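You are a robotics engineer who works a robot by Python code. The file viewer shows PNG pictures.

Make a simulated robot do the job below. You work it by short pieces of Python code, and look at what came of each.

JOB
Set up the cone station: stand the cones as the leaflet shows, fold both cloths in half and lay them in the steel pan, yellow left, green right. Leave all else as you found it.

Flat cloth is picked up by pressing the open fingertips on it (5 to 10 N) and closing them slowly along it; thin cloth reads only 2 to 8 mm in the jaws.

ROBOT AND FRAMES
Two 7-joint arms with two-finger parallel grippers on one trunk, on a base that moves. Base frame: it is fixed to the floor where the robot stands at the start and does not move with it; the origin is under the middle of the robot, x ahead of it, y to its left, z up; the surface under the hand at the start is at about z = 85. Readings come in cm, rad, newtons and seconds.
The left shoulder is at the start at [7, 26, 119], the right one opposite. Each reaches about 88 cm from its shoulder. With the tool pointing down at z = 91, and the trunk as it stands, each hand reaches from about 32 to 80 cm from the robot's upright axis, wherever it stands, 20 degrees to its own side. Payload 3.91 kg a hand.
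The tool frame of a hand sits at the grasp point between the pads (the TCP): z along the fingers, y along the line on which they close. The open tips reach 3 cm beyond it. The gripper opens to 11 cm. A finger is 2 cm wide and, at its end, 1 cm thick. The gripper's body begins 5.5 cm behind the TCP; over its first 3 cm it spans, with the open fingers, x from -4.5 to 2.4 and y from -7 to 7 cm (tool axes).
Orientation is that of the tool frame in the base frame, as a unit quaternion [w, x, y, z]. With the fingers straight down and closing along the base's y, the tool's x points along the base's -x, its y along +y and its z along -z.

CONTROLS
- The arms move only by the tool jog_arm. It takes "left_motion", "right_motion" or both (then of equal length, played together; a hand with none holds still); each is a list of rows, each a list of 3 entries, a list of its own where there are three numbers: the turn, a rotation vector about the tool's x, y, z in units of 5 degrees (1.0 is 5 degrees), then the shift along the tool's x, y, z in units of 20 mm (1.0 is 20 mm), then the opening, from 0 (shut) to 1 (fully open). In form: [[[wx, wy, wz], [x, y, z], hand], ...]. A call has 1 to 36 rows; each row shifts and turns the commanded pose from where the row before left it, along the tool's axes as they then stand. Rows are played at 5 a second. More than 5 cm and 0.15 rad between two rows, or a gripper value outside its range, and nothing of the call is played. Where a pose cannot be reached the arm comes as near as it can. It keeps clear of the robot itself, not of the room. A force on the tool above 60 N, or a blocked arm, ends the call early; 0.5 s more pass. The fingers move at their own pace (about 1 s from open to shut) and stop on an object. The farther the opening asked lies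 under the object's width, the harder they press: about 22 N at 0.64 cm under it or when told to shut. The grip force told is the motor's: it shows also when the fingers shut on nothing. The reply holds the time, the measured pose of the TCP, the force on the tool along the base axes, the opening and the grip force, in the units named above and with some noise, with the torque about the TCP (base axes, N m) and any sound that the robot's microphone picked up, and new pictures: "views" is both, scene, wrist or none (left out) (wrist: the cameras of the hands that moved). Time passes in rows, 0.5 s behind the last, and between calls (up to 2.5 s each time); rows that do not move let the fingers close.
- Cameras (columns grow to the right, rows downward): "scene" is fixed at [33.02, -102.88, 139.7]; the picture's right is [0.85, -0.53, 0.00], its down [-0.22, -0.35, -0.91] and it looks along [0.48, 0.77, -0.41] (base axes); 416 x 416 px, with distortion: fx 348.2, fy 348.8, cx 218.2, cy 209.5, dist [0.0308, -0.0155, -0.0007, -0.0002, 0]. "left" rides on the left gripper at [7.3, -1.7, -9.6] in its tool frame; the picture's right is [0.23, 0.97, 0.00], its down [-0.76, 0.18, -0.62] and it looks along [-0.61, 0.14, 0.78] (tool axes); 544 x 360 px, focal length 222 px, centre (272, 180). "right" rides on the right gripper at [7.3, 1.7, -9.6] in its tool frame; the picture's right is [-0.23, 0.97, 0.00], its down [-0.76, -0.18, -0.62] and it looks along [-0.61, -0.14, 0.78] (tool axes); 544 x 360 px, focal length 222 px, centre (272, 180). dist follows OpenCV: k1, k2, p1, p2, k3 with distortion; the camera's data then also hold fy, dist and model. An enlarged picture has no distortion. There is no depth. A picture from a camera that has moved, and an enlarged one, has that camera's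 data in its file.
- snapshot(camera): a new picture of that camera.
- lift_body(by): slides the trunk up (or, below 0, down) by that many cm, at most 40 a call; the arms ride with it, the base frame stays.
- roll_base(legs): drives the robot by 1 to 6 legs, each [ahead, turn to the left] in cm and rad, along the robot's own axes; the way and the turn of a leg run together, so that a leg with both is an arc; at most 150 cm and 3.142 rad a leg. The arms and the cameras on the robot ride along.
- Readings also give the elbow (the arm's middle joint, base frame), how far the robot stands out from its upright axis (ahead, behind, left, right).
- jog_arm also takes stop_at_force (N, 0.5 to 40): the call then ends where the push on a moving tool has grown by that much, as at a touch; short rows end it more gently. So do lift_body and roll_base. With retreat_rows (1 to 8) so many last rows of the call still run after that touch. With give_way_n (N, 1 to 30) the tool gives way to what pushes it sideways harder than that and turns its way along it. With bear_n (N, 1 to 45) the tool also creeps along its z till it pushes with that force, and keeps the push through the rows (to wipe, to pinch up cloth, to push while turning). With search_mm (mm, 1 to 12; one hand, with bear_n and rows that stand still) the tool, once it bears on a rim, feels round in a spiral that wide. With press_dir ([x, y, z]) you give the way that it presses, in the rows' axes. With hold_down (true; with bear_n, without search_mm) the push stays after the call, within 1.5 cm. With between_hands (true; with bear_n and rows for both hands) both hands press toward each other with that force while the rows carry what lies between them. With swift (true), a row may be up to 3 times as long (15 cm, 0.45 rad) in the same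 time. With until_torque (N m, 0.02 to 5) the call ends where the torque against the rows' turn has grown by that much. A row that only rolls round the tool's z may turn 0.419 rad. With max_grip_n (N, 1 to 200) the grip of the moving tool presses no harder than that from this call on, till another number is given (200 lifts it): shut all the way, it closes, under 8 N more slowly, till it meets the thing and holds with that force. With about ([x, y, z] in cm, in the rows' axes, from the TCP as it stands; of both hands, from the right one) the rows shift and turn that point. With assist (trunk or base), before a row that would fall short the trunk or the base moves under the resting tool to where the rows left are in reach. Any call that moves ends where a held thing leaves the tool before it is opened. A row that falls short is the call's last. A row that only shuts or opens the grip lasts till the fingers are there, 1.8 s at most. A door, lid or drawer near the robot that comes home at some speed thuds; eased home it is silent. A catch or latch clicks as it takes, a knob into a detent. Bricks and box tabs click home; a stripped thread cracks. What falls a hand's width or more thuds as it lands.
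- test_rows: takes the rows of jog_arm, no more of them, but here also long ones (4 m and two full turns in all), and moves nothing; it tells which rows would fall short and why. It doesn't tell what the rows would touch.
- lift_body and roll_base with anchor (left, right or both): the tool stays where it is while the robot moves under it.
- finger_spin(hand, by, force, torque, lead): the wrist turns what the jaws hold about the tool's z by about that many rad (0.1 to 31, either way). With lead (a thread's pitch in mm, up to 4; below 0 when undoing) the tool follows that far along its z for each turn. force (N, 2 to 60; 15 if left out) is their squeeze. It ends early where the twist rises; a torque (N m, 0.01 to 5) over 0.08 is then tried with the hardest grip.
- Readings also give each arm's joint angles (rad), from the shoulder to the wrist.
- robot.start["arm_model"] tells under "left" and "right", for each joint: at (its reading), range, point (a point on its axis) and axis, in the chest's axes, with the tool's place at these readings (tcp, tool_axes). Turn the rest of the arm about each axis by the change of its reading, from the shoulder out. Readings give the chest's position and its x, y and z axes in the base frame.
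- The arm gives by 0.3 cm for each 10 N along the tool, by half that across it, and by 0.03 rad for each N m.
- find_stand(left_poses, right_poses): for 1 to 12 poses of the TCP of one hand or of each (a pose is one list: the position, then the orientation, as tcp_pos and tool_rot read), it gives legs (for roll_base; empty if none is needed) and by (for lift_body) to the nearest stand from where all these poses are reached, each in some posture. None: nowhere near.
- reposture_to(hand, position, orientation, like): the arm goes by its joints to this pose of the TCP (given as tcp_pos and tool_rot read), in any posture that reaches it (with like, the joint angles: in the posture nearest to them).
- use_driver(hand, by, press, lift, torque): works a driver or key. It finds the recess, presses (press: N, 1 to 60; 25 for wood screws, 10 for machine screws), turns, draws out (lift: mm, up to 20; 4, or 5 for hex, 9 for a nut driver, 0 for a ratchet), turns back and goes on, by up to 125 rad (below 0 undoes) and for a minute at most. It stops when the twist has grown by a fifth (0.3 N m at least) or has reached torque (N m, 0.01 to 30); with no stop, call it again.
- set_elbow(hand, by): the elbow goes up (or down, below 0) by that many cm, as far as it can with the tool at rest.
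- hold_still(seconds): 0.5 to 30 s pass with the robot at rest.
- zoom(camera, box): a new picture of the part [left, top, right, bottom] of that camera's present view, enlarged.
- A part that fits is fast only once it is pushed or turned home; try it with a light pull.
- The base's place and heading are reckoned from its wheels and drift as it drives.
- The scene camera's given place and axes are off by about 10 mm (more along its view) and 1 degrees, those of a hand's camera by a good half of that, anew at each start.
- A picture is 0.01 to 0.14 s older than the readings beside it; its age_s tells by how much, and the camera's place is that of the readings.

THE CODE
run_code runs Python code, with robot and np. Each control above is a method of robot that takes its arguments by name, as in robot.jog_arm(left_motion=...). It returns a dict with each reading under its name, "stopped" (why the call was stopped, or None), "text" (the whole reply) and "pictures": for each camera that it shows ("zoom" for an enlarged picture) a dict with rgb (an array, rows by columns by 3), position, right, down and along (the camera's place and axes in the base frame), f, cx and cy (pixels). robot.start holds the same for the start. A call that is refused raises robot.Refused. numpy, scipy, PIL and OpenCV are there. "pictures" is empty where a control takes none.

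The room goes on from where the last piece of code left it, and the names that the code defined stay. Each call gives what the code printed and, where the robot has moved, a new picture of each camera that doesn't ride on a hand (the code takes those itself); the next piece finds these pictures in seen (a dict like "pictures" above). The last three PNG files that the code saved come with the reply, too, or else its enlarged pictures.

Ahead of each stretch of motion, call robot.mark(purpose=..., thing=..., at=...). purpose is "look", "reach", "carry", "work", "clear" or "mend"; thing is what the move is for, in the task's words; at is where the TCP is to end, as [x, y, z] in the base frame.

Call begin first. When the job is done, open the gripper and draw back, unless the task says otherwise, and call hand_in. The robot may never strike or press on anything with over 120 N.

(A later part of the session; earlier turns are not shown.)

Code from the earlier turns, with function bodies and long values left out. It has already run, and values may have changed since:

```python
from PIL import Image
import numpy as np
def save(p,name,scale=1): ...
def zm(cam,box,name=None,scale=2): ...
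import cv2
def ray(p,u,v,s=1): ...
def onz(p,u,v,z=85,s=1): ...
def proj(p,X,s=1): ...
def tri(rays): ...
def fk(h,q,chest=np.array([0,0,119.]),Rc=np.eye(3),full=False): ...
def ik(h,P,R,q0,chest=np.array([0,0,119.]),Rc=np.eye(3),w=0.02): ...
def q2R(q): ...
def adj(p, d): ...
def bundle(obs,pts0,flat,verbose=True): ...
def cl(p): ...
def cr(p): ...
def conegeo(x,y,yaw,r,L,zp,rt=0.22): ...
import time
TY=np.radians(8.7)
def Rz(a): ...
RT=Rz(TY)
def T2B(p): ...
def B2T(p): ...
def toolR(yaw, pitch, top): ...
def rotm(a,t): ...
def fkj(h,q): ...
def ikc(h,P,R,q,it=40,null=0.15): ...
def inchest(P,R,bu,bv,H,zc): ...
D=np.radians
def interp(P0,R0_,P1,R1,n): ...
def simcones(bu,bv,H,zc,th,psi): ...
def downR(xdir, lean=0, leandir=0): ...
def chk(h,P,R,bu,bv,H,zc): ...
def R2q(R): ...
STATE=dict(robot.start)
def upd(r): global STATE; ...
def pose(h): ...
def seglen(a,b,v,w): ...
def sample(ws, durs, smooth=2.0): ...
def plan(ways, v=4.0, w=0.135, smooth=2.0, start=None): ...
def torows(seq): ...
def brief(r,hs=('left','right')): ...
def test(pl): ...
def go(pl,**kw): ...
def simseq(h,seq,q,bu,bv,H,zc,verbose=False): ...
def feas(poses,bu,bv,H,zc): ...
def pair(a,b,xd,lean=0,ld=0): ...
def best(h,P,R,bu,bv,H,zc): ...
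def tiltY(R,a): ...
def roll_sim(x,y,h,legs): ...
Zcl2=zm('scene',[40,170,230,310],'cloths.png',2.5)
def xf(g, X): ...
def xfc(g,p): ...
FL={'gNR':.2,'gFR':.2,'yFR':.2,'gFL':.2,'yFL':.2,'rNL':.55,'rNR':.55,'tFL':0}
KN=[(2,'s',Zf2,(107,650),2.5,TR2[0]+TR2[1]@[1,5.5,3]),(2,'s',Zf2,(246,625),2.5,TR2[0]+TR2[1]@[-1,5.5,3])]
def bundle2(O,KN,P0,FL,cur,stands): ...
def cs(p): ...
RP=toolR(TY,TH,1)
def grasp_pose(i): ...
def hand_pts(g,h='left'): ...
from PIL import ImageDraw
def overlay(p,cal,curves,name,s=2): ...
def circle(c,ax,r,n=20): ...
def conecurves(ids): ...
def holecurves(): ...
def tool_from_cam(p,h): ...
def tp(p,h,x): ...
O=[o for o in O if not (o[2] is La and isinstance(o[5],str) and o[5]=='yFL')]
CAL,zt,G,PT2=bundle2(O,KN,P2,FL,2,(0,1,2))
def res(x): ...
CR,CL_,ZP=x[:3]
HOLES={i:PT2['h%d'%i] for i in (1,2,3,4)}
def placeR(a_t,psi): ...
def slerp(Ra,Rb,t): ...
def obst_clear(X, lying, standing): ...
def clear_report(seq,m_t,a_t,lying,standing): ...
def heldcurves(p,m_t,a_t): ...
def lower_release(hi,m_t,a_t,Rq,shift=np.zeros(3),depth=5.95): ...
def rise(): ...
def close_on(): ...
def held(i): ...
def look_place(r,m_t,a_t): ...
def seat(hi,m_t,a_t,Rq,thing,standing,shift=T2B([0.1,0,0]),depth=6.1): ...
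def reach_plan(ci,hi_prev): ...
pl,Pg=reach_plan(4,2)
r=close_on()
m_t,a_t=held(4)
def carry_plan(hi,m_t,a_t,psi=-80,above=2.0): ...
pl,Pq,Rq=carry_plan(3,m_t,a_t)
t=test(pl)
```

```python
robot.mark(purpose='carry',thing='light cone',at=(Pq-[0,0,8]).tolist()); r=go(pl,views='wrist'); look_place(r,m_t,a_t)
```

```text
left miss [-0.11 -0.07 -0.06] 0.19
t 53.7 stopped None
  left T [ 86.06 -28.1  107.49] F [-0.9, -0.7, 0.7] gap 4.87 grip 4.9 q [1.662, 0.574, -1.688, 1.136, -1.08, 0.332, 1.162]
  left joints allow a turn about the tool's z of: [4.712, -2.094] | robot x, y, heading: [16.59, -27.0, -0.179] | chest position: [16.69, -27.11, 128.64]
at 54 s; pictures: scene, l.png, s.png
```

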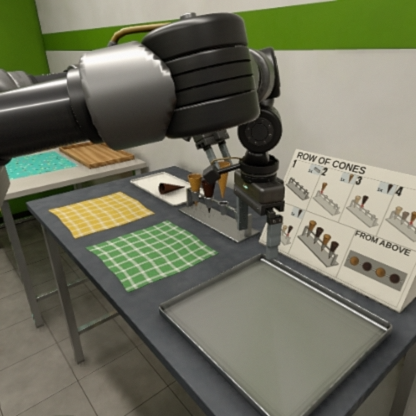

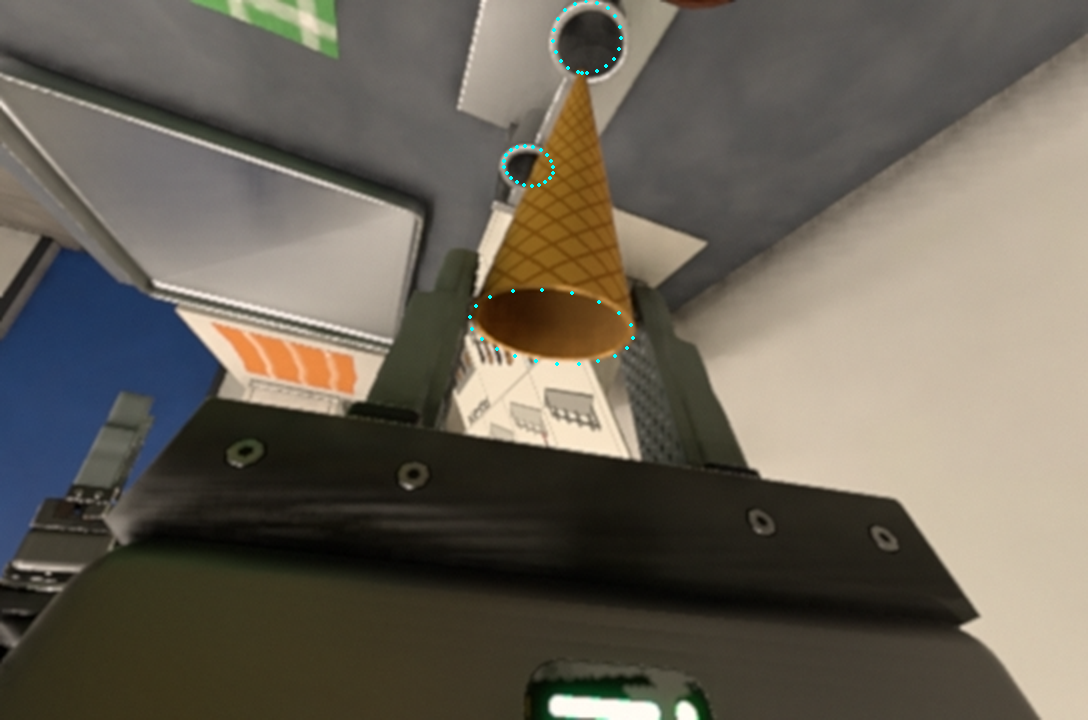

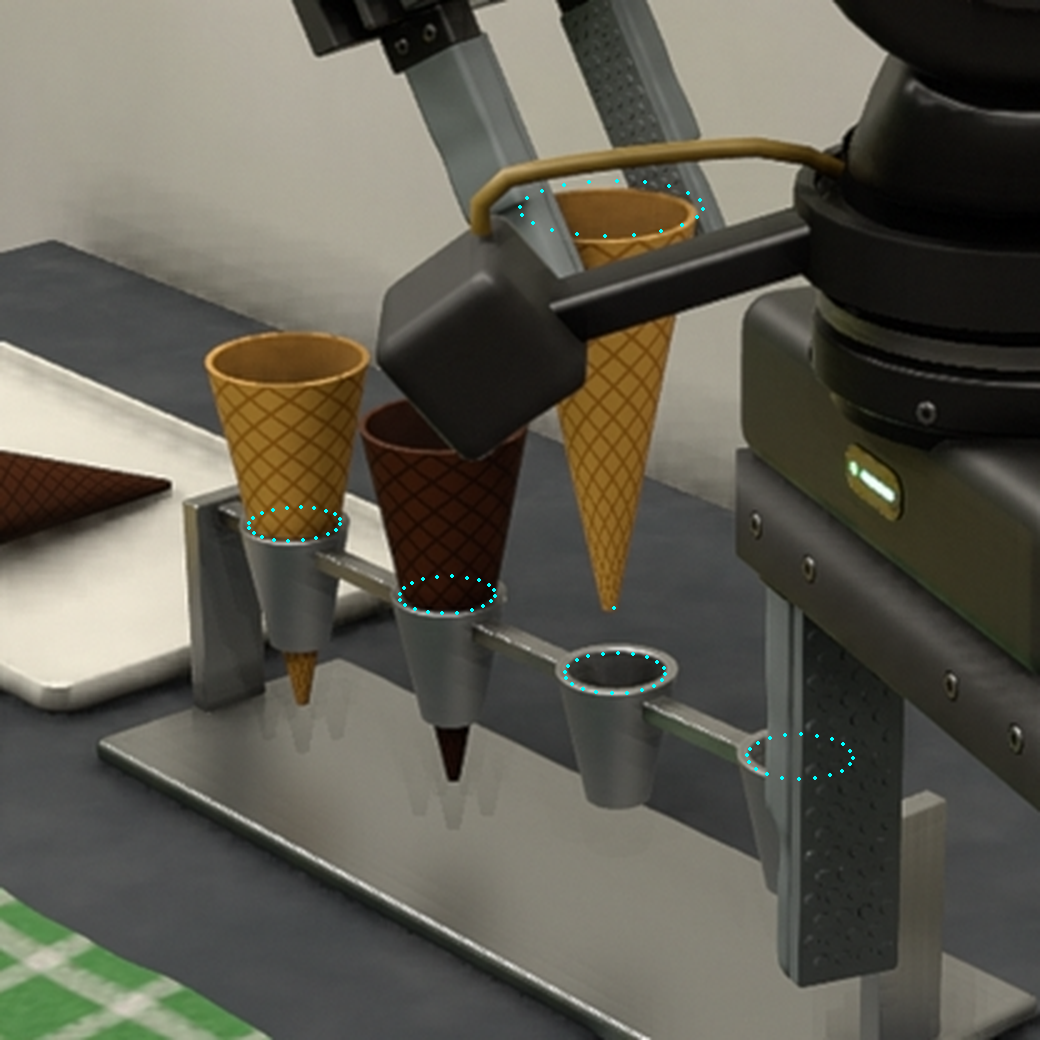

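```python
r=seat(3,m_t,a_t,Rq,'light cone',(1,2),shift=T2B([0.2,0,0]),depth=5.8)
save(r['pictures']['left'],'l0.png',1.5)
pl,Pg=reach_plan(3,3); clear_report(pl['left'],None,None,(3,),(1,2,3)); t=test(pl)
ok=min(obst_clear(hand_pts(.62)@R.T+P,(),(1,2,3)) for P,R,g in pl['left'])>2.5
if 'every row' in t['text'] and ok:
    robot.mark(purpose='reach',thing='dark cone',at=Pg.tolist()); r=go(pl,views='wrist')
    overlay(r['pictures']['left'],cl,conecurves((3,)),'l.png')
```

```text
hand clear at seat 3.860938424306041
  left miss [ 0.06  0.04 -0.03] 0.3
t 55.5 stopped None
  left T [ 86.44 -28.02  99.72] F [-0.8, 0.2, 0.2] gap 4.87 grip 4.4 q [1.538, 0.56, -1.733, 1.091, -0.937, 0.304, 1.124]
  left joints allow a turn about the tool's z of: [4.538, -2.269] | robot x, y, heading: [16.58, -27.0, -0.179] | chest position: [16.66, -27.11, 128.67]
  left miss [-0.    0.02  0.07] 0.19
t 57.3 stopped None
  left T [ 86.3  -27.54 104.69] F [-0.6, 0.3, -0.2] gap 6.83 grip 0.0 q [1.621, 0.579, -1.71, 1.124, -1.03, 0.326, 1.147]
  left joints allow a turn about the tool's z of: [4.538, -2.094] | robot x, y, heading: [16.59, -27.0, -0.179] | chest position: [16.7, -27.1, 128.66]
[(3.3, 0.0), (3.5, 0.0), (3.9, 0.0), (4.4, 0.0), (4.5, 0.0), (4.2, 0.0), (4.4, 0.0), (3.7, 0.0), (3.5, 0.0), (4.0, 0.0), (5.1, 0.0), (6.5, 0.0), (7.3, 0.0), (7.2, 0.0), (6.3, 0.0), (4.6, 0.0), (3.1, 0.0), (2.2, 0.0), (1.5, 0.0), (1.1, 0.0), (1.2, 0.0), (1.3, 0.0)]
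21 rows: every row is in reach
  left miss [-0.03 -0.1  -0.11] 0.27
t 61.8 stopped None
  left T [84.71  8.06 88.51] F [0.1, 0.7, -0.1] gap 6.83 grip 0.0 q [1.304, 1.216, -2.107, 1.578, 0.009, -0.571, -1.171]
  left joints allow a turn about the tool's z of: [1.92, -4.363] | robot x, y, heading: [16.58, -27.0, -0.179] | chest position: [16.7, -26.99, 128.51]
at 62 s; pictures: scene, l0.png, l.png
```

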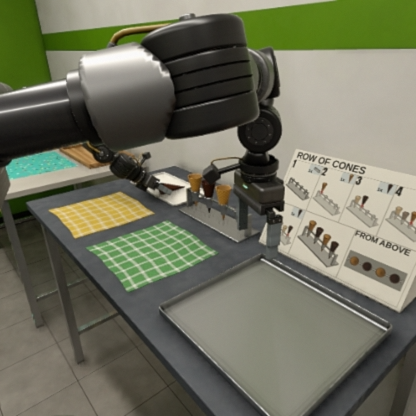

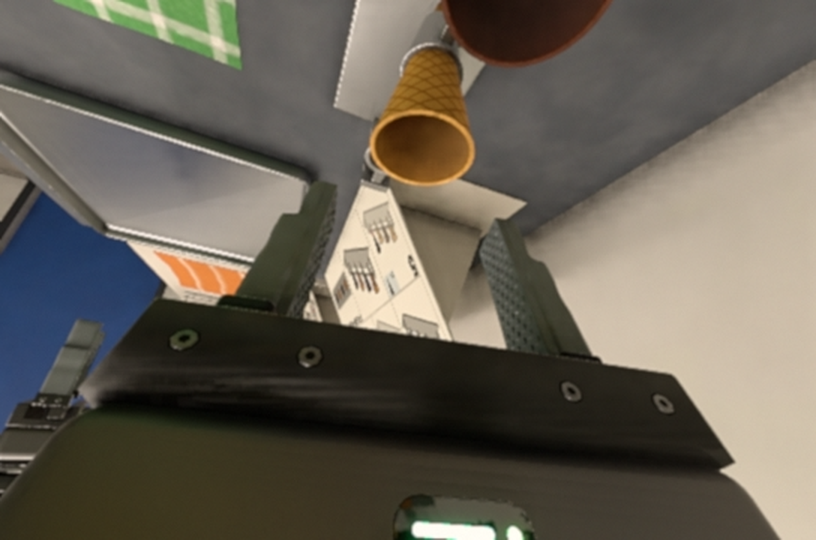

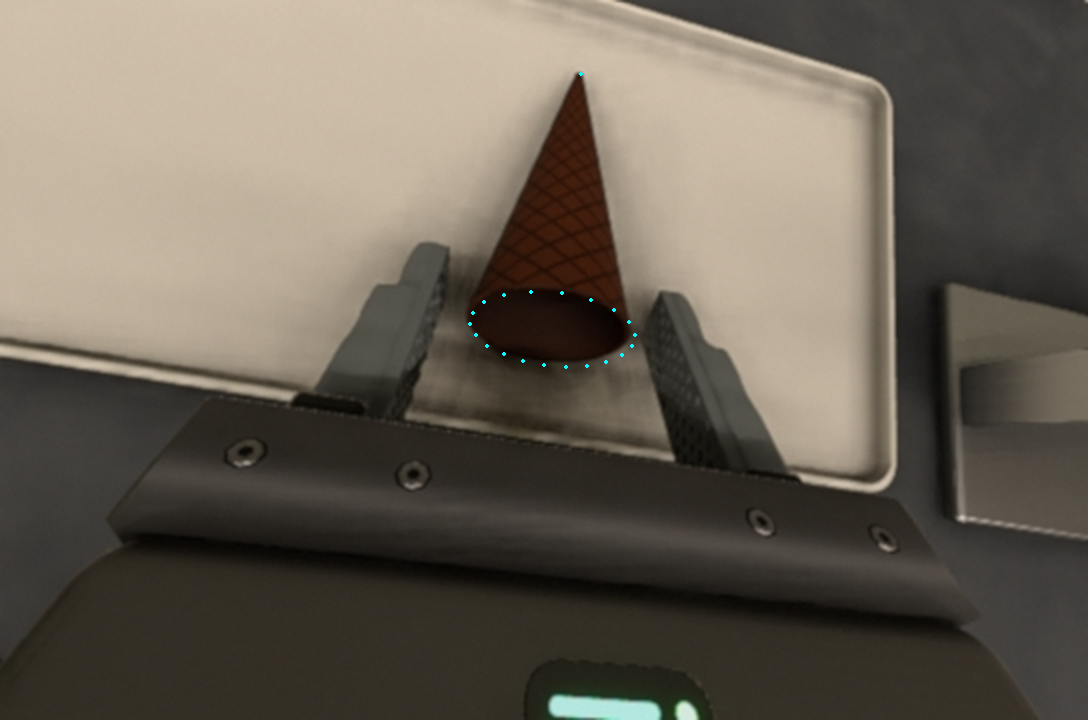

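```python
r=close_on()
m_t,a_t=held(3); print(m_t,a_t)
pl,Pq,Rq=carry_plan(4,m_t,a_t); clear_report(pl['left'],m_t,a_t,(),(1,2,3))
print('least v of hand',min(((hand_pts(.62)@R.T+P)@RT)[:,1].min() for P,R,g in pl['left']))
cmin=min(obst_clear(np.array([P+R@(m_t+a_t*s_) for s_ in np.linspace(0,CL_,9)]),(),(1,2,3)) for P,R,g in pl['left'][:-4]); print(cmin)
t=test(pl)
if 'every row' in t['text'] and cmin>3.3 and 4.6<STATE['left_finger_gap']<5.2:
    robot.mark(purpose='carry',thing='dark cone',at=(Pq-[0,0,8]).tolist()); r=go(pl,views='wrist'); look_place(r,m_t,a_t)
```

```text
t 63.8 stopped None
  left T [84.74  8.09 88.49] F [0.3, -0.4, 0.4] gap 4.91 grip 5.3 q [1.302, 1.216, -2.105, 1.576, 0.009, -0.569, -1.171]
  left joints allow a turn about the tool's z of: [1.92, -4.363] | robot x, y, heading: [16.59, -27.0, -0.179] | chest position: [16.71, -26.99, 128.51]
[-0.26  0.    1.09] [0.48 0.   0.88]
[(10.4, 17.1), (10.5, 17.1), (11.0, 17.1), (11.9, 16.9), (12.6, 16.4), (12.1, 15.9), (11.9, 15.6), (12.1, 15.4), (12.8, 15.4), (13.2, 14.8), (11.8, 12.8), (9.8, 9.5), (8.5, 6.3), (8.0, 4.6), (8.5, 4.0), (8.8, 4.9), (9.2, 5.0), (9.5, 6.1), (9.0, 5.0), (8.4, 4.8), (8.1, 4.1), (7.9, 2.6), (7.7, 2.0), (7.7, 1.9)]
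least v of hand -38.7251432903644
4.018279699903471
23 rows: every row is in reach
  left miss [0.26 0.04 0.14] 0.25
t 68.9 stopped None
  left T [ 86.43 -35.66 107.57] F [-0.1, -0.1, 0.0] gap 4.91 grip 5.1 q [1.67, 0.386, -1.724, 0.988, -1.051, 0.344, 1.222]
  left joints allow a turn about the tool's z of: [4.712, -2.094] | robot x, y, heading: [16.59, -27.0, -0.179] | chest position: [16.72, -27.01, 128.55]
at 69 s; pictures: scene, l.png, s.png
```

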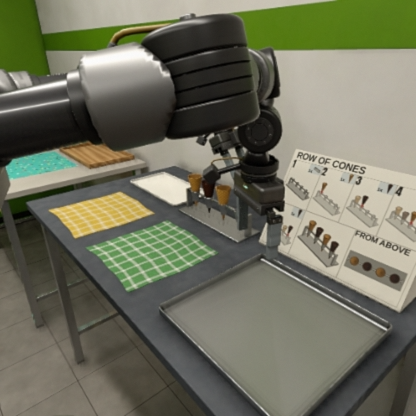

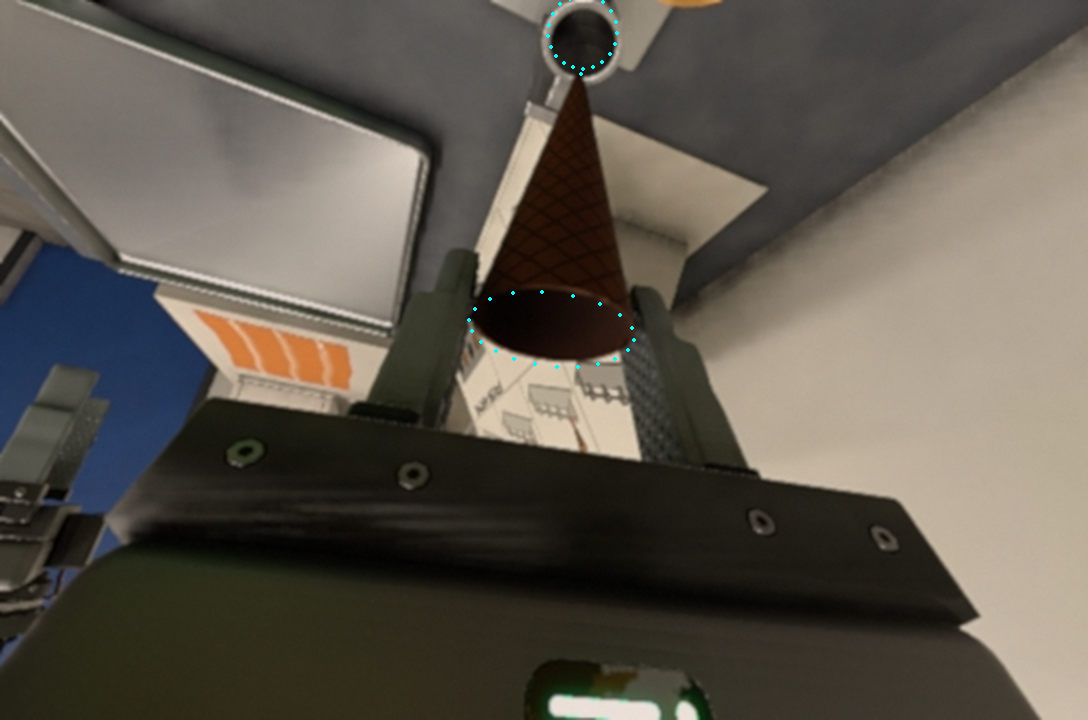

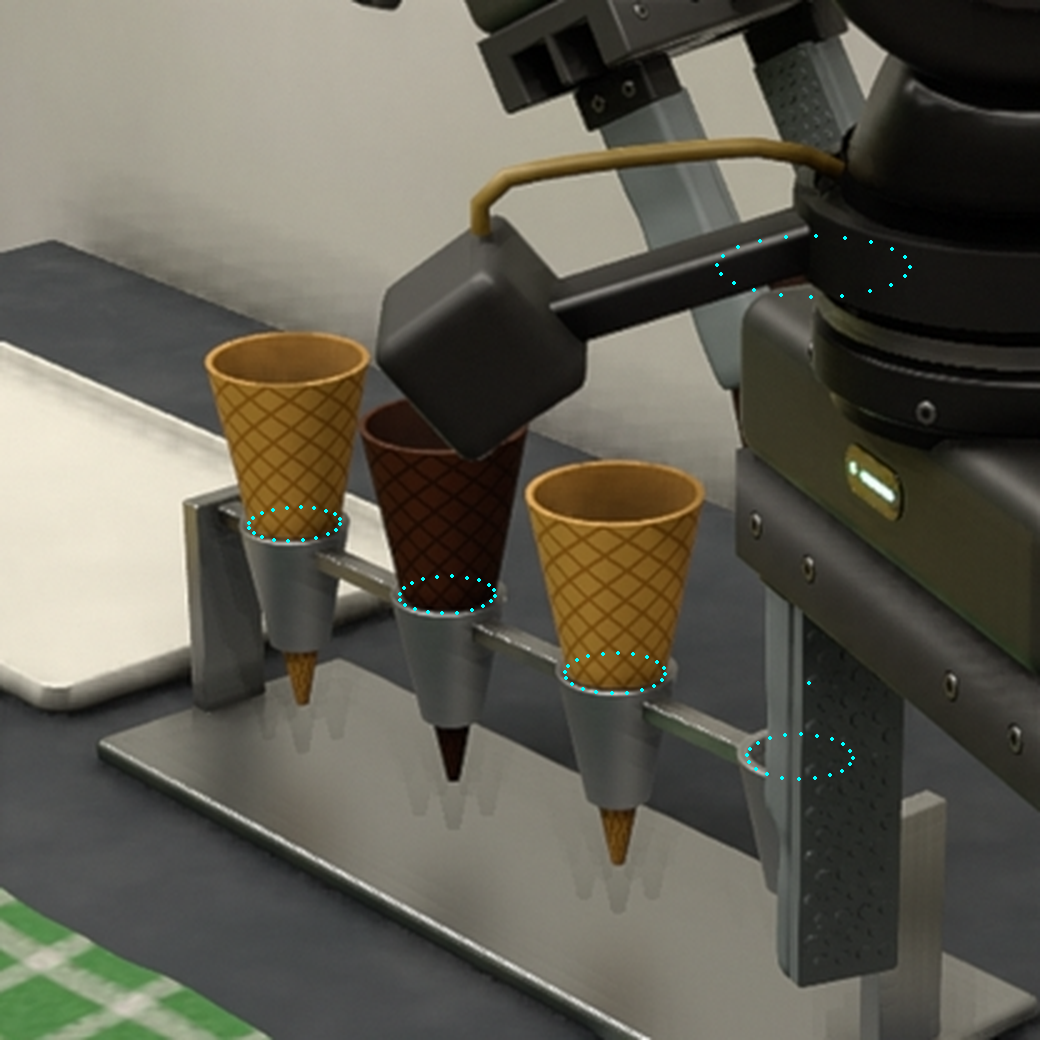

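```python
r=seat(4,m_t,a_t,Rq,'dark cone',(1,2,3),shift=T2B([0.0,-0.15,0]),depth=5.7)
save(r['pictures']['left'],'l.png',2)
Zs=zm('scene',[170,150,260,240],'s.png',2.5)
```

```text
hand clear at seat 3.794054787196708
  left miss [-0.1   0.04 -0.16] 0.33
t 70.7 stopped None
  left T [ 86.08 -35.76  99.57] F [3.2, 0.5, 1.2] gap 4.91 grip 4.9 q [1.532, 0.377, -1.723, 0.953, -0.948, 0.288, 1.176]
  left joints allow a turn about the tool's z of: [4.712, -2.269] | robot x, y, heading: [16.59, -27.0, -0.179] | chest position: [16.74, -26.99, 128.55]
  left miss [-0.14 -0.06  0.  ] 0.3
t 72.2 stopped None
  left T [ 85.94 -35.38 104.61] F [-0.1, 0.4, 0.1] gap 6.79 grip 0.1 q [1.611, 0.403, -1.693, 1.002, -1.031, 0.304, 1.194]
  left joints allow a turn about the tool's z of: [4.712, -2.094] | robot x, y, heading: [16.59, -27.0, -0.179] | chest position: [16.73, -27.01, 128.55]
at 72 s; pictures: scene, l.png, s.png
```

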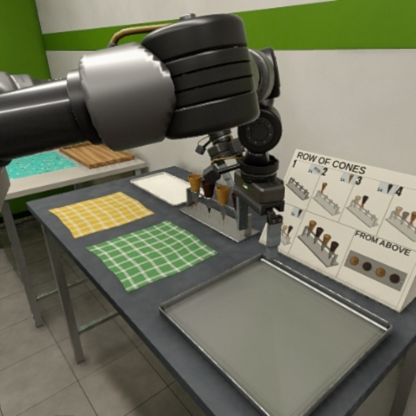

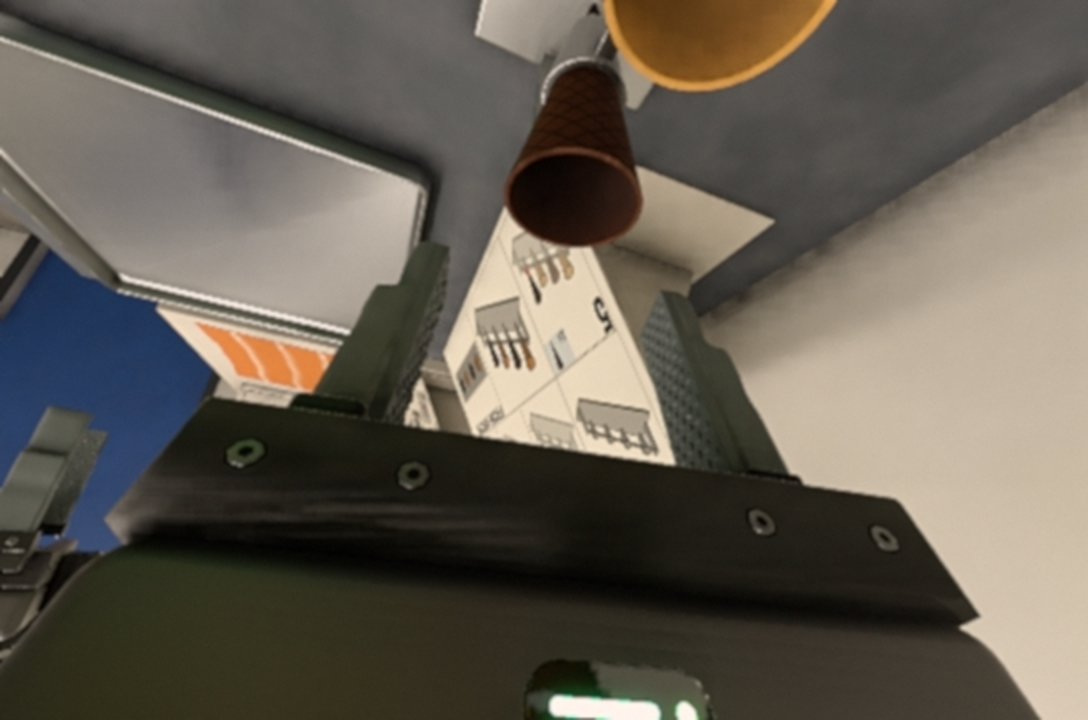

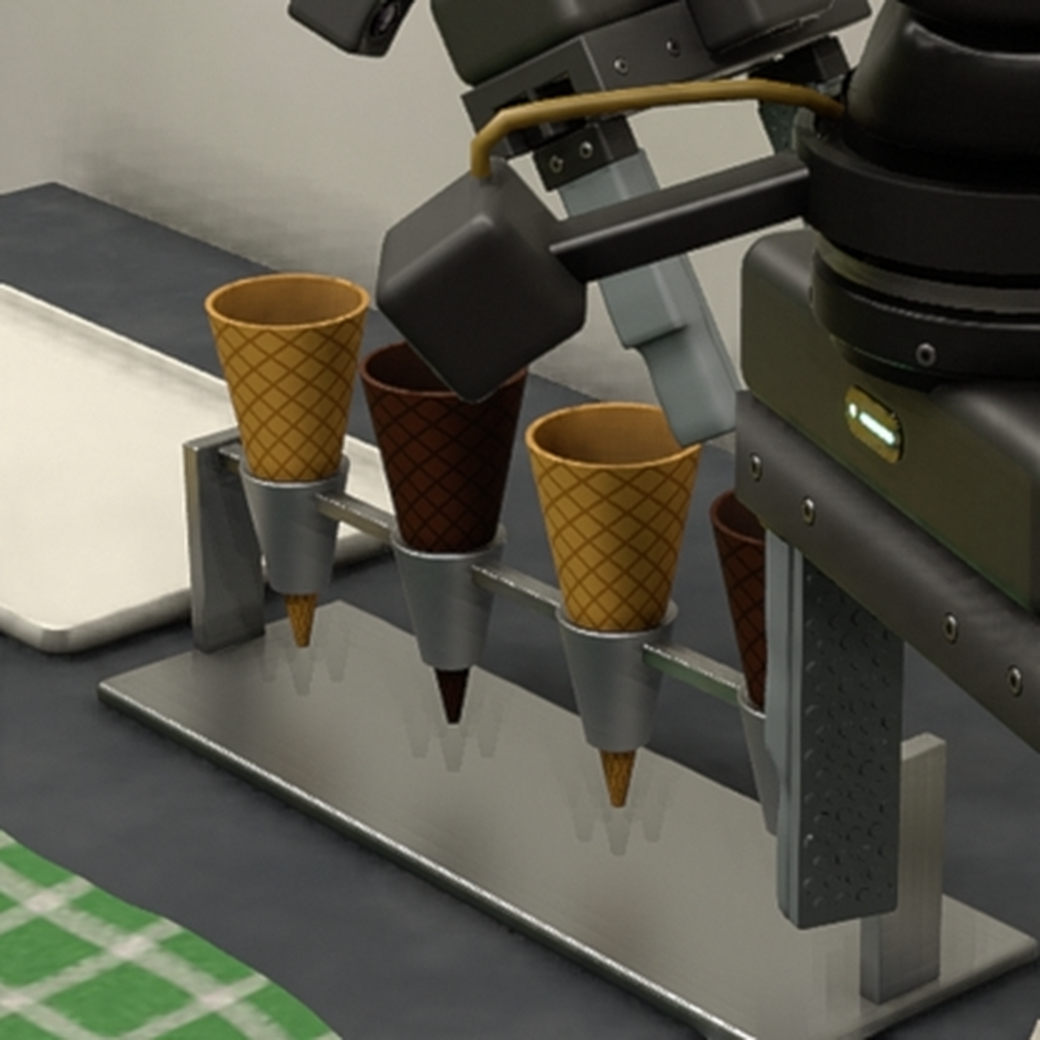

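```python
def rectify(p,cal,u0,u1,v0,v1,z,name,res=20,grid=5,marks=()):
    pc=cal(p); us=np.arange(u1,u0,-1/res); vs=np.arange(v1,v0,-1/res)
    U,V=np.meshgrid(us,vs,indexing='ij'); X=np.stack([U,V,np.full_like(U,z)],-1)@RT.T
    d=X-pc['position']; zz=d@pc['along']; x=d@pc['right']/zz; y=d@pc['down']/zz
    if 'dist' in pc:
        k=pc['dist']; r2=x*x+y*y; f=1+k[0]*r2+k[1]*r2*r2; x=x*f;y=y*f
    mx=(pc['f']*x+pc['cx']).astype(np.float32); my=(pc.get('fy',pc['f'])*y+pc['cy']).astype(np.float32); mx[zz<=0]=-10
    img=cv2.remap(p['rgb'],mx,my,cv2.INTER_CUBIC); im=Image.fromarray(img); dr=ImageDraw.Draw(im)
    for u in range(int(np.ceil(u0/grid))*grid,int(u1)+1,grid):
        dr.text((2,(u1-u)*res),str(u),fill=(255,0,0))
        for v in range(int(np.ceil(v0/grid))*grid,int(v1)+1,grid):
            a,b=(v1-v)*res,(u1-u)*res; dr.line([a-4,b,a+4,b],fill=(255,0,0)); dr.line([a,b-4,a,b+4],fill=(255,0,0))
    for v in range(int(np.ceil(v0/grid))*grid,int(v1)+1,grid): dr.text(((v1-v)*res,2),str(v),fill=(255,0,0))
    for m in marks: a,b=(v1-m[1])*res,(u1-m[0])*res; dr.ellipse([a-4,b-4,a+4,b+4],fill=(0,0,255))
    if name: im.save(name)
    return img
img=rectify(Zcl2,cs,40,80,-45,28,85.07,'top.png',res=15)
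hsv=cv2.cvtColor(img,cv2.COLOR_RGB2HSV); m=((hsv[...,1]>60)|(hsv[...,2]>150)).astype(np.uint8)
m=cv2.morphologyEx(m,cv2.MORPH_CLOSE,np.ones((7,7)))
for v in (21,19.5,15,9,3,-1.5,-3,-14.5,-16,-21,-27,-33,-37.5,-39):
    col=m[:,int((28-v)*15)]; idx=np.where(col[20:-30])[0]+20; print(v,round(80-idx.max()/15,2),round(80-idx.min()/15,2),'mid',round(80-(idx.max()+idx.min())/30,2))
for v0,v1 in ((-8,27),(-44,-9)):
    row=m[int((80-59.6)*15),int((28-v1)*15):int((28-v0)*15)]; idx=np.where(row)[0]; print('edges at mid',v1-idx.min()/15,v1-idx.max()/15)
print('base',B2T([*STATE['robot x, y, heading'][:2],0]))
for bu,bv,H in ((12.3,-29.2,-15),(12.3,-29.2,-22),(12.3,-29.2,-30),(16,-31,-25),(16,-31,-32)):
  o=[]
  for v,z,lean in ((-72,102,10),(-65,96,25),(-55,89,35),(-50,96,35)):
    a=best('left',[74,v,z],downR(0,D(lean),D(90)),bu,bv,H,129);b=best('right',[52.5,v,z],downR(D(180),D(lean),D(90)),bu,bv,H,129)
    o.append('%d:%.2f/%.2f(%.1f)'%(v,a[0],b[0],b[1][6]))
  print(bu,bv,H,o)
```

```text
21 46.2 74.6 mid 60.4
19.5 46.4 74.73 mid 60.57
15 46.73 74.8 mid 60.77
9 46.47 75.07 mid 60.77
3 46.33 74.4 mid 60.37
-1.5 45.8 74.2 mid 60.0
-3 45.67 74.13 mid 59.9
-14.5 46.2 74.27 mid 60.23
-16 46.27 74.27 mid 60.27
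-21 46.67 74.4 mid 60.53
-27 46.4 74.6 mid 60.5
-33 46.27 73.93 mid 60.1
-37.5 45.67 73.67 mid 59.67
-39 45.53 73.53 mid 59.53
edges at mid 23.53333333333333 -5.799999999999997
edges at mid -12.866666666666667 -41.266666666666666
base [ 12.32 -29.2    0.  ]
12.3 -29.2 -15 ['-72:-1.28/0.16(2.6)', '-65:-0.37/0.04(3.0)', '-55:0.18/-0.18(3.0)', '-50:0.42/-0.29(3.0)']
12.3 -29.2 -22 ['-72:-1.14/0.18(2.5)', '-65:-0.05/0.11(2.8)', '-55:0.35/0.00(3.0)', '-50:0.53/-0.18(2.9)']
12.3 -29.2 -30 ['-72:-0.46/0.19(2.4)', '-65:0.18/0.10(2.7)', '-55:0.48/-0.09(2.8)', '-50:0.63/-0.30(2.9)']
16 -31 -25 ['-72:-0.43/0.20(2.6)', '-65:0.27/0.04(3.0)', '-55:0.53/-0.14(3.0)', '-50:0.66/-0.30(3.0)']
16 -31 -32 ['-72:-0.17/0.21(2.5)', '-65:0.41/0.11(2.8)', '-55:0.61/-0.19(3.0)', '-50:0.67/-0.41(3.0)']
at 72 s; pictures: top.png
```

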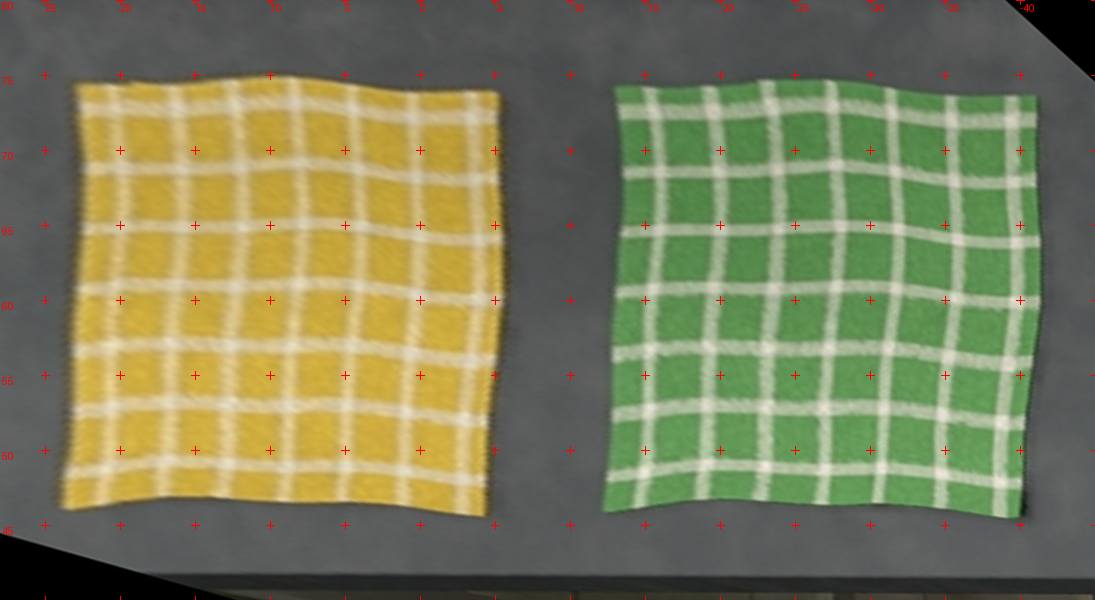

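```python
def bestf(h,P,R,bu,bv,H,zc,j7):
    Pc,Rc=inchest(P,R,bu,bv,D(H),zc)
    q,e,mg,pts=ikc(h,Pc,Rc,np.array([1.7,0.7,-1.7,1.3,-1.1,0.2,j7]),it=24)
    return (min(mg,(q[3]-0.2)/2) if e<0.3 else -e/10),q
VAR={'yL':[(-72,102,15),(-55,89,32),(-53,95,32)],'yR':[(-49,101,-10),(-66,89,-30),(-68,94,-30)],
     'gL':[(-90,101,20),(-72,89,32),(-70,95,32)],'gR':[(-66,102,-10),(-83,89,-30),(-85,94,-30)]}
t0=time.time()
for nm,ps in VAR.items():
    out=[]
    for bu in (13,17):
        for bv in (-30,-36,-42,-48,-54,-60,-66):
            for H in (-60,-50,-40,-30,-20,-10):
                M=9
                for v,z,lean in ps:
                    M=min(M,bestf('left',[73.8,v,z],tiltY(downR(0,D(lean),D(90)),0),bu,bv,H,129,0.)[0])
                    if M<0: break
                    M=min(M,bestf('right',[52.3,v,z],downR(D(180),D(lean),D(90)),bu,bv,H,129,2.2)[0])
                    if M<0: break
                if M>0.0: out.append((round(float(M),2),bu,bv,H))
    print(nm,sorted(out,reverse=True)[:14])
print(time.time()-t0)
```

```text
yL []
yR []
gL []
gR []
4.854510545730591
at 72 s; pictures: none, as the robot has not moved
```

```python
def score(nm,bu,bv,H,zc,tl=0,tr=0,ps=None,ul=73.8,ur=52.3):
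    o=[]
    for v,z,lean in (ps or VAR[nm]):
        Rl=tiltY(downR(0,D(lean),D(90)),tl); Rr=tiltY(downR(D(180),D(lean),D(90)),tr)
        a=best('left',[ul,v,z],Rl,bu,bv,H,zc); b=best('right',[ur,v,z],Rr,bu,bv,H,zc); o.append((round(float(a[0]),2),round(float(b[0]),2)))
    return o
print(tiltY(downR(0),15)[:,2], tiltY(downR(D(180)),15)[:,2])
for nm,stands in (('gL',[(17,-48,-45),(17,-54,-35),(17,-54,-45),(14,-60,-30)]),('yL',[(17,-36,-35),(17,-36,-45),(17,-42,-30),(14,-42,-30)]),('yR',[(17,-36,-40),(17,-42,-35),(17,-42,-45)])):
    for s_ in stands:
        for tl,tr in ((0,0),(15,0),(15,15),(15,-15)):
            print(nm,s_,tl,tr,score(nm,*s_,129,tl,tr))
```

```text
[ 0.26  0.   -0.97] [-0.26  0.   -0.97]
gL (17, -48, -45) 0 0 [(0.41, 0.16), (0.75, -0.46), (0.65, -0.55)]
gL (17, -48, -45) 15 0 [(0.36, 0.16), (0.69, -0.46), (0.54, -0.55)]
gL (17, -48, -45) 15 15 [(0.36, 0.07), (0.69, -0.58), (0.54, -0.75)]
gL (17, -48, -45) 15 -15 [(0.36, 0.21), (0.69, 0.04), (0.54, -0.33)]
gL (17, -54, -35) 0 0 [(0.42, 0.16), (0.72, -0.45), (0.64, -0.54)]
gL (17, -54, -35) 15 0 [(0.37, 0.16), (0.7, -0.45), (0.56, -0.54)]
gL (17, -54, -35) 15 15 [(0.37, 0.11), (0.7, -0.59), (0.56, -0.65)]
gL (17, -54, -35) 15 -15 [(0.37, 0.15), (0.7, -0.18), (0.56, -0.5)]
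gL (17, -54, -45) 0 0 [(0.42, 0.15), (0.68, -0.58), (0.53, -0.66)]
gL (17, -54, -45) 15 0 [(0.35, 0.15), (0.56, -0.58), (0.41, -0.66)]
gL (17, -54, -45) 15 15 [(0.35, 0.01), (0.56, -0.58), (0.41, -0.97)]
gL (17, -54, -45) 15 -15 [(0.35, 0.19), (0.56, 0.01), (0.41, -0.39)]
gL (14, -60, -30) 0 0 [(0.42, 0.15), (0.7, -0.5), (0.64, -0.72)]
gL (14, -60, -30) 15 0 [(0.4, 0.15), (0.76, -0.5), (0.61, -0.72)]
gL (14, -60, -30) 15 15 [(0.4, 0.1), (0.76, -0.75), (0.61, -0.82)]
gL (14, -60, -30) 15 -15 [(0.4, 0.0), (0.76, -0.21), (0.61, -0.54)]
yL (17, -36, -35) 0 0 [(0.36, 0.19), (0.72, -0.4), (0.63, -0.49)]
yL (17, -36, -35) 15 0 [(0.32, 0.19), (0.7, -0.4), (0.55, -0.49)]
yL (17, -36, -35) 15 15 [(0.32, 0.14), (0.7, -0.54), (0.55, -0.61)]
yL (17, -36, -35) 15 -15 [(0.32, 0.21), (0.7, -0.16), (0.55, -0.46)]
yL (17, -36, -45) 0 0 [(0.36, 0.18), (0.7, -0.66), (0.55, -0.72)]
yL (17, -36, -45) 15 0 [(0.31, 0.18), (0.58, -0.66), (0.43, -0.72)]
yL (17, -36, -45) 15 15 [(0.31, 0.05), (0.58, -0.57), (0.43, -0.97)]
yL (17, -36, -45) 15 -15 [(0.31, 0.23), (0.58, 0.01), (0.43, -0.31)]
yL (17, -42, -30) 0 0 [(0.37, 0.08), (0.71, -0.55), (0.63, -0.66)]
yL (17, -42, -30) 15 0 [(0.33, 0.08), (0.69, -0.55), (0.54, -0.66)]
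yL (17, -42, -30) 15 15 [(0.33, 0.15), (0.69, -0.63), (0.54, -0.7)]
yL (17, -42, -30) 15 -15 [(0.33, -0.11), (0.69, -0.32), (0.54, -0.65)]
yL (14, -42, -30) 0 0 [(0.36, 0.18), (0.69, -0.57), (0.64, -0.67)]
yL (14, -42, -30) 15 0 [(0.34, 0.18), (0.77, -0.57), (0.63, -0.67)]
yL (14, -42, -30) 15 15 [(0.34, 0.13), (0.77, -0.7), (0.63, -0.77)]
yL (14, -42, -30) 15 -15 [(0.34, 0.04), (0.77, -0.26), (0.63, -0.61)]
yR (17, -36, -40) 0 0 [(0.21, 0.15), (-0.5, 0.37), (-0.55, 0.36)]
yR (17, -36, -40) 15 0 [(0.18, 0.15), (-0.36, 0.37), (-0.39, 0.36)]
yR (17, -36, -40) 15 15 [(0.18, 0.04), (-0.36, 0.29), (-0.39, 0.3)]
yR (17, -36, -40) 15 -15 [(0.18, 0.04), (-0.36, 0.45), (-0.39, 0.44)]
yR (17, -42, -35) 0 0 [(0.21, 0.02), (-0.35, 0.38), (-0.38, 0.37)]
yR (17, -42, -35) 15 0 [(0.18, 0.02), (-0.16, 0.38), (-0.21, 0.37)]
yR (17, -42, -35) 15 15 [(0.18, 0.01), (-0.16, 0.31), (-0.21, 0.32)]
yR (17, -42, -35) 15 -15 [(0.18, -0.15), (-0.16, 0.46), (-0.21, 0.44)]
yR (17, -42, -45) 0 0 [(0.16, -0.25), (-0.06, 0.36), (-0.09, 0.36)]
yR (17, -42, -45) 15 0 [(0.13, -0.25), (0.0, 0.36), (0.01, 0.36)]
yR (17, -42, -45) 15 15 [(0.13, -0.46), (0.0, 0.17), (0.01, 0.23)]
yR (17, -42, -45) 15 -15 [(0.13, 0.0), (0.0, 0.44), (0.01, 0.42)]
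at 72 s; pictures: none, as the robot has not moved
```

```python
VAR={'yL':[(-72,102,20,5),(-55,89,28,15),(-53,95,28,12)],'gL':[(-90,101,25,10),(-72,89,28,15),(-70,95,28,12)],
     'yR':[(-49,101,0,-15),(-66,89,-12,-28),(-68,94,-8,-28)]}
t0=time.time()
for nm,ps in VAR.items():
  for zc in (129,137):
    out=[]
    for bu in (12.3,17):
        for bv in (-29.2,-33,-37,-41,-45,-50):
            for H in (-60,-52,-45,-38,-30,-22):
                M=9
                for v,z,ll,lr in ps:
                    M=min(M,bestf('left',[73.8,v,z],tiltY(downR(0,D(ll),D(90)),8),bu,bv,H,zc,0.)[0])
                    if M<0: break
                    M=min(M,bestf('right',[52.3,v,z],tiltY(downR(D(180),D(lr),D(90)),-8),bu,bv,H,zc,2.2)[0])
                    if M<0: break
                if M>0.0: out.append((round(float(M),2),bu,bv,H))
    print(nm,zc,sorted(out,reverse=True)[:20])
print(time.time()-t0)
```

```text
yL 129 [(0.1, 17, -29.2, -38), (0.09, 12.3, -29.2, -38), (0.08, 17, -29.2, -45), (0.07, 12.3, -33, -30), (0.06, 12.3, -33, -38), (0.05, 17, -33, -38), (0.03, 12.3, -37, -30), (0.02, 12.3, -29.2, -45), (0.0, 17, -33, -45), (0.0, 17, -37, -38), (0.0, 12.3, -41, -30)]
yL 137 [(0.08, 12.3, -29.2, -38), (0.07, 17, -29.2, -38), (0.07, 17, -29.2, -45), (0.07, 12.3, -33, -38), (0.06, 12.3, -33, -30), (0.05, 17, -33, -38), (0.04, 12.3, -29.2, -45), (0.04, 12.3, -37, -30), (0.02, 17, -33, -30), (0.01, 17, -33, -45), (0.01, 17, -37, -38), (0.01, 12.3, -41, -30), (0.0, 17, -29.2, -52)]
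gL 129 [(0.13, 17, -37, -52), (0.12, 17, -41, -45), (0.11, 17, -45, -38), (0.1, 17, -45, -45), (0.1, 12.3, -41, -45), (0.1, 12.3, -45, -38), (0.09, 17, -41, -38), (0.08, 17, -37, -45), (0.08, 17, -41, -52), (0.07, 17, -33, -52), (0.07, 17, -33, -60), (0.07, 12.3, -37, -52), (0.07, 12.3, -50, -30), (0.06, 17, -29.2, -60), (0.06, 12.3, -50, -38), (0.05, 17, -50, -38), (0.05, 12.3, -45, -45), (0.01, 17, -37, -60), (0.0, 17, -45, -30), (0.0, 17, -45, -52)]
gL 137 [(0.12, 17, -37, -52), (0.1, 17, -41, -52), (0.09, 17, -41, -45), (0.08, 17, -45, -38), (0.07, 17, -33, -60), (0.07, 17, -45, -45), (0.07, 12.3, -50, -38), (0.06, 12.3, -45, -38), (0.06, 12.3, -45, -45), (0.06, 12.3, -50, -30), (0.05, 17, -50, -38), (0.05, 12.3, -37, -52), (0.05, 12.3, -41, -45), (0.03, 17, -37, -60), (0.02, 17, -45, -52), (0.02, 17, -50, -30), (0.01, 17, -50, -45), (0.01, 12.3, -41, -52)]
yR 129 [(0.14, 17, -37, -45), (0.12, 17, -29.2, -52), (0.12, 17, -33, -45), (0.11, 17, -33, -52), (0.11, 17, -37, -38), (0.11, 12.3, -41, -38), (0.07, 12.3, -37, -45), (0.05, 17, -41, -38), (0.05, 12.3, -45, -30), (0.04, 17, -41, -45), (0.03, 17, -29.2, -60), (0.03, 12.3, -50, -30), (0.02, 17, -37, -52), (0.02, 12.3, -33, -52), (0.01, 17, -45, -38), (0.01, 12.3, -45, -38)]
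yR 137 [(0.17, 17, -41, -38), (0.15, 17, -37, -45), (0.11, 17, -33, -52), (0.07, 17, -45, -38), (0.06, 17, -41, -45), (0.05, 17, -45, -30), (0.04, 12.3, -50, -30), (0.03, 17, -37, -52), (0.03, 17, -50, -30), (0.02, 17, -29.2, -60), (0.02, 12.3, -37, -45), (0.02, 12.3, -45, -38), (0.01, 12.3, -33, -52)]
15.686525583267212
at 72 s; pictures: none, as the robot has not moved
```

```python
def heading(): return np.degrees(STATE['robot x, y, heading'][2]-TY)
print('lowest',(hand_pts(.62)@pose('left')[1].T+pose('left')[0])[:,2].min())
for H in (26,30,34):
    print(H,[round(float(best(h,P,R,12.3,-29.2,H,129)[0]),2) for h,P,R in pair([60.5,19.7,88],[60,-2.3,88],90)+pair([60.5,19.7,104.5],[60,-2.3,104.5],90)])
robot.mark(purpose='reach',thing='yellow cloth',at=T2B([60.5,19.7,88]).tolist())
r=upd(robot.roll_base(legs=[[0,float(D(31-heading()))]])); brief(r); print(heading())
L3=robot.snapshot(camera='left')['pictures']['left']; save(L3,'l.png',2)
R3=robot.snapshot(camera='right')['pictures']['right']; save(R3,'r.png',2)
```

```text
lowest 101.48945707982371
26 [0.27, 0.2, 0.22, 0.24]
30 [0.18, 0.24, 0.21, 0.26]
34 [0.12, 0.25, 0.22, 0.27]
t 75.0 stopped None
  left T [ 65.18  22.18 104.64] F [0.0, -0.7, 0.0] gap 6.79 grip 0.1 q [1.618, 0.4, -1.724, 1.007, -1.007, 0.316, 1.21]
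  right T [ 73.17 -18.16 108.14] F [0.0, 0.1, -0.7] gap 11.0 grip 0.1 q [1.801, 0.41, -1.785, 1.475, -1.471, 0.222, 2.625]
  robot x, y, heading: [16.83, -27.26, 0.677] | chest position: [16.79, -27.19, 128.72]
30.089242730356737
at 75 s; pictures: scene, l.png, r.png
```

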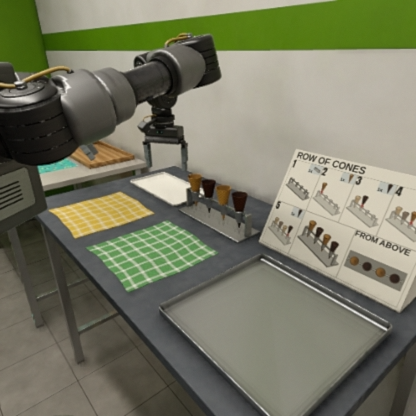

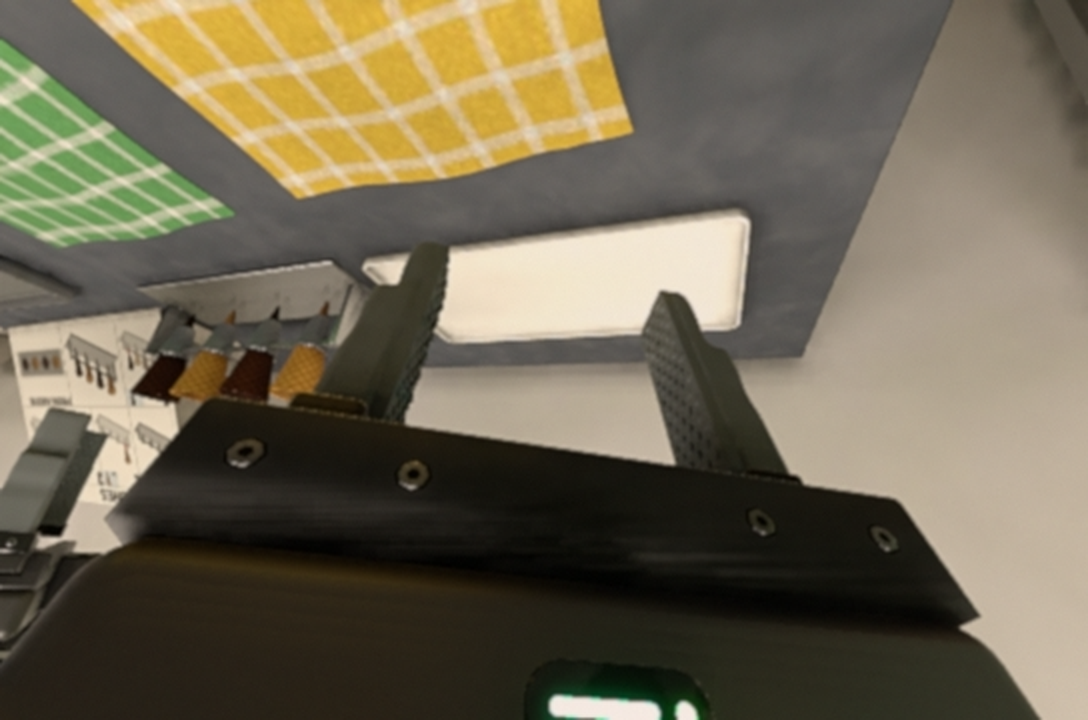

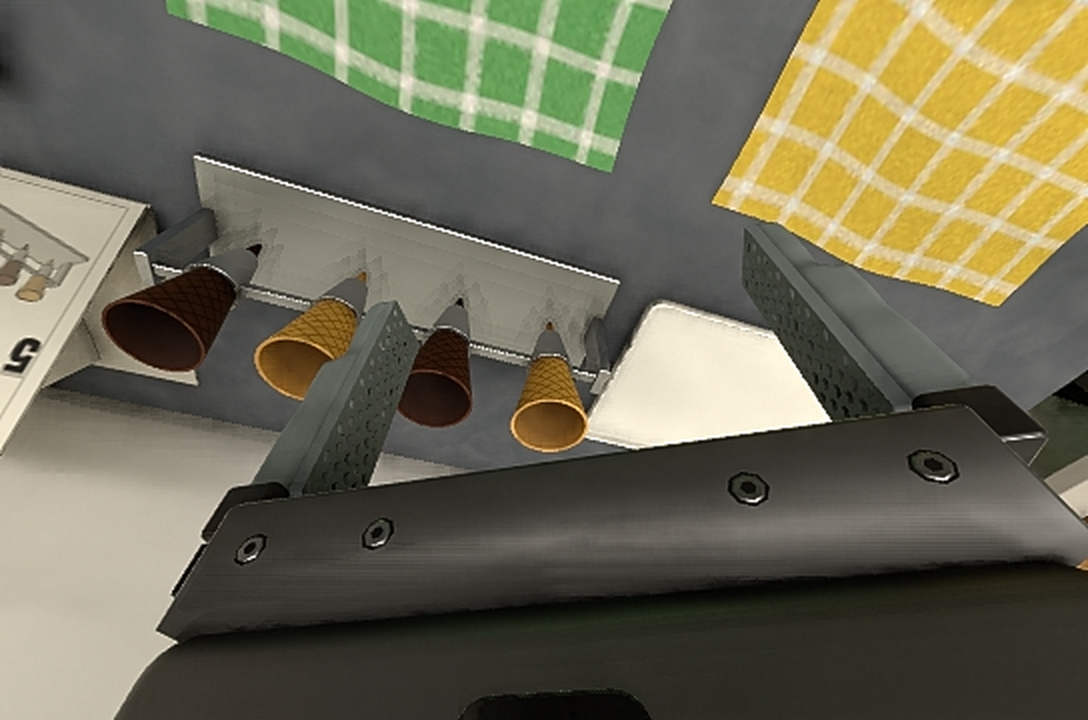

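```python
O+=[(3,'l',L3,(634,133),2,'yFL'),(3,'l',L3,(297,199),2,'yFR'),(3,'l',L3,(235,214),2,'gFL'),(3,'l',L3,(803,357),2,'tFL'),
(3,'r',R3,(166,13),2,'gFR'),(3,'r',R3,(612,172),2,'gFL'),(3,'r',R3,(712,205),2,'yFR'),(3,'r',R3,(1000,306),2,'yFL'),(3,'r',R3,(619,282),2,'rNL'),(3,'r',R3,(195,156),2,'rNR')]
CAL,zt,G,PT3=bundle2(O,KN,PT2,FL,3,(0,1,2,3))
def midline(img,u1,v1,res,vs,u0):
    hsv=cv2.cvtColor(img,cv2.COLOR_RGB2HSV); m=((hsv[...,1]>90)|(hsv[...,2]>150)).astype(np.uint8); m=cv2.morphologyEx(m,cv2.MORPH_CLOSE,np.ones((7,7)))
    out={}
    for v in vs:
        col=m[:,int((v1-v)*res)].copy(); col[:int((u1-77)*res)]=0; col[int((u1-43.5)*res):]=0; idx=np.where(col)[0]
        out[v]=(round(u1-idx.max()/res,2),round(u1-idx.min()/res,2),round(u1-(idx.max()+idx.min())/2/res,2))
    return out
img=rectify(Zcl2,cs,40,80,-45,28,zt+.2,'top.png',res=15)
print(midline(img,80,28,15,(20,19,-1,-2,-3),40))
```

```text
s [0.27 0.87 0.22] [-0.4  -0.54  0.65]
l [-0.11 -0.02 -0.19] [-0.55 -0.6   0.46]
r [-0.6  -0.    0.03] [-0.85 -0.5   0.01]
zt 84.94367577209708 {0: (array([ 0.61, -0.65]), np.float64(-0.54)), 1: (array([-0.02, -1.85]), np.float64(-1.6)), 2: (array([-0.08, -0.56]), np.float64(-0.55)), 3: (array([0., 0.]), np.float64(0.0))}
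{'gNR': array([ 45.14, -40.55,  85.16]), 'gFR': array([ 73.3 , -41.79,  85.13]), 'yFR': array([74.  , -5.89, 85.15]), 'gFL': array([ 74.11, -13.71,  85.14]), 'rNL': array([81.85, -9.85, 85.48]), 'h1': array([ 86.49, -14.4 ,  93.03]), 'yFL': array([74.73, 22.21, 85.18]), 'h2': array([ 86.32, -22.  ,  93.03]), 'h3': array([ 86.12, -29.65,  93.03]), 'h4': array([ 86.03, -37.19,  93.03]), 'rNR': array([ 81.23, -41.5 ,  85.48]), 't1': array([97.58, 23.29, 85.4 ]), 't2': array([97.42, 15.28, 85.38]), 'tFL': array([112.02,  36.46,  84.94]), 'lfL': array([ 86.02, -45.68,  85.66]), 't3': array([97.21,  7.3 , 85.46]), 't4': array([97.18, -0.8 , 85.27])}
[0.43 0.24 0.35 0.82 0.29 0.37 0.15 0.17 0.51 0.18 0.48 0.19 0.03 0.19
 0.42 0.13 0.23 0.24 0.4  0.6  0.41 0.2  0.15 0.2  0.09 0.12 0.07 0.2
 0.44 0.36 0.26 0.22 0.18 0.1  0.4  0.32 0.24 0.59 0.5  0.13 0.43 0.33
 0.25 0.22 0.12 0.13 0.34 0.4  0.15 0.42 0.6  0.05 0.42 0.19 0.5  0.36
 0.46 0.34 0.24 0.02 0.06 0.01 0.01 0.75 0.44 0.29 0.15 0.12 0.6  0.59
 0.65 0.6  0.31 0.37 0.33]
{20: (np.float64(46.73), np.float64(74.67), np.float64(60.7)), 19: (np.float64(46.73), np.float64(74.87), np.float64(60.8)), -1: (np.float64(46.07), np.float64(74.13), np.float64(60.1)), -2: (np.float64(45.87), np.float64(74.13), np.float64(60.0)), -3: (np.float64(45.87), np.float64(74.13), np.float64(60.0))}
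at 75 s; pictures: top.png
```

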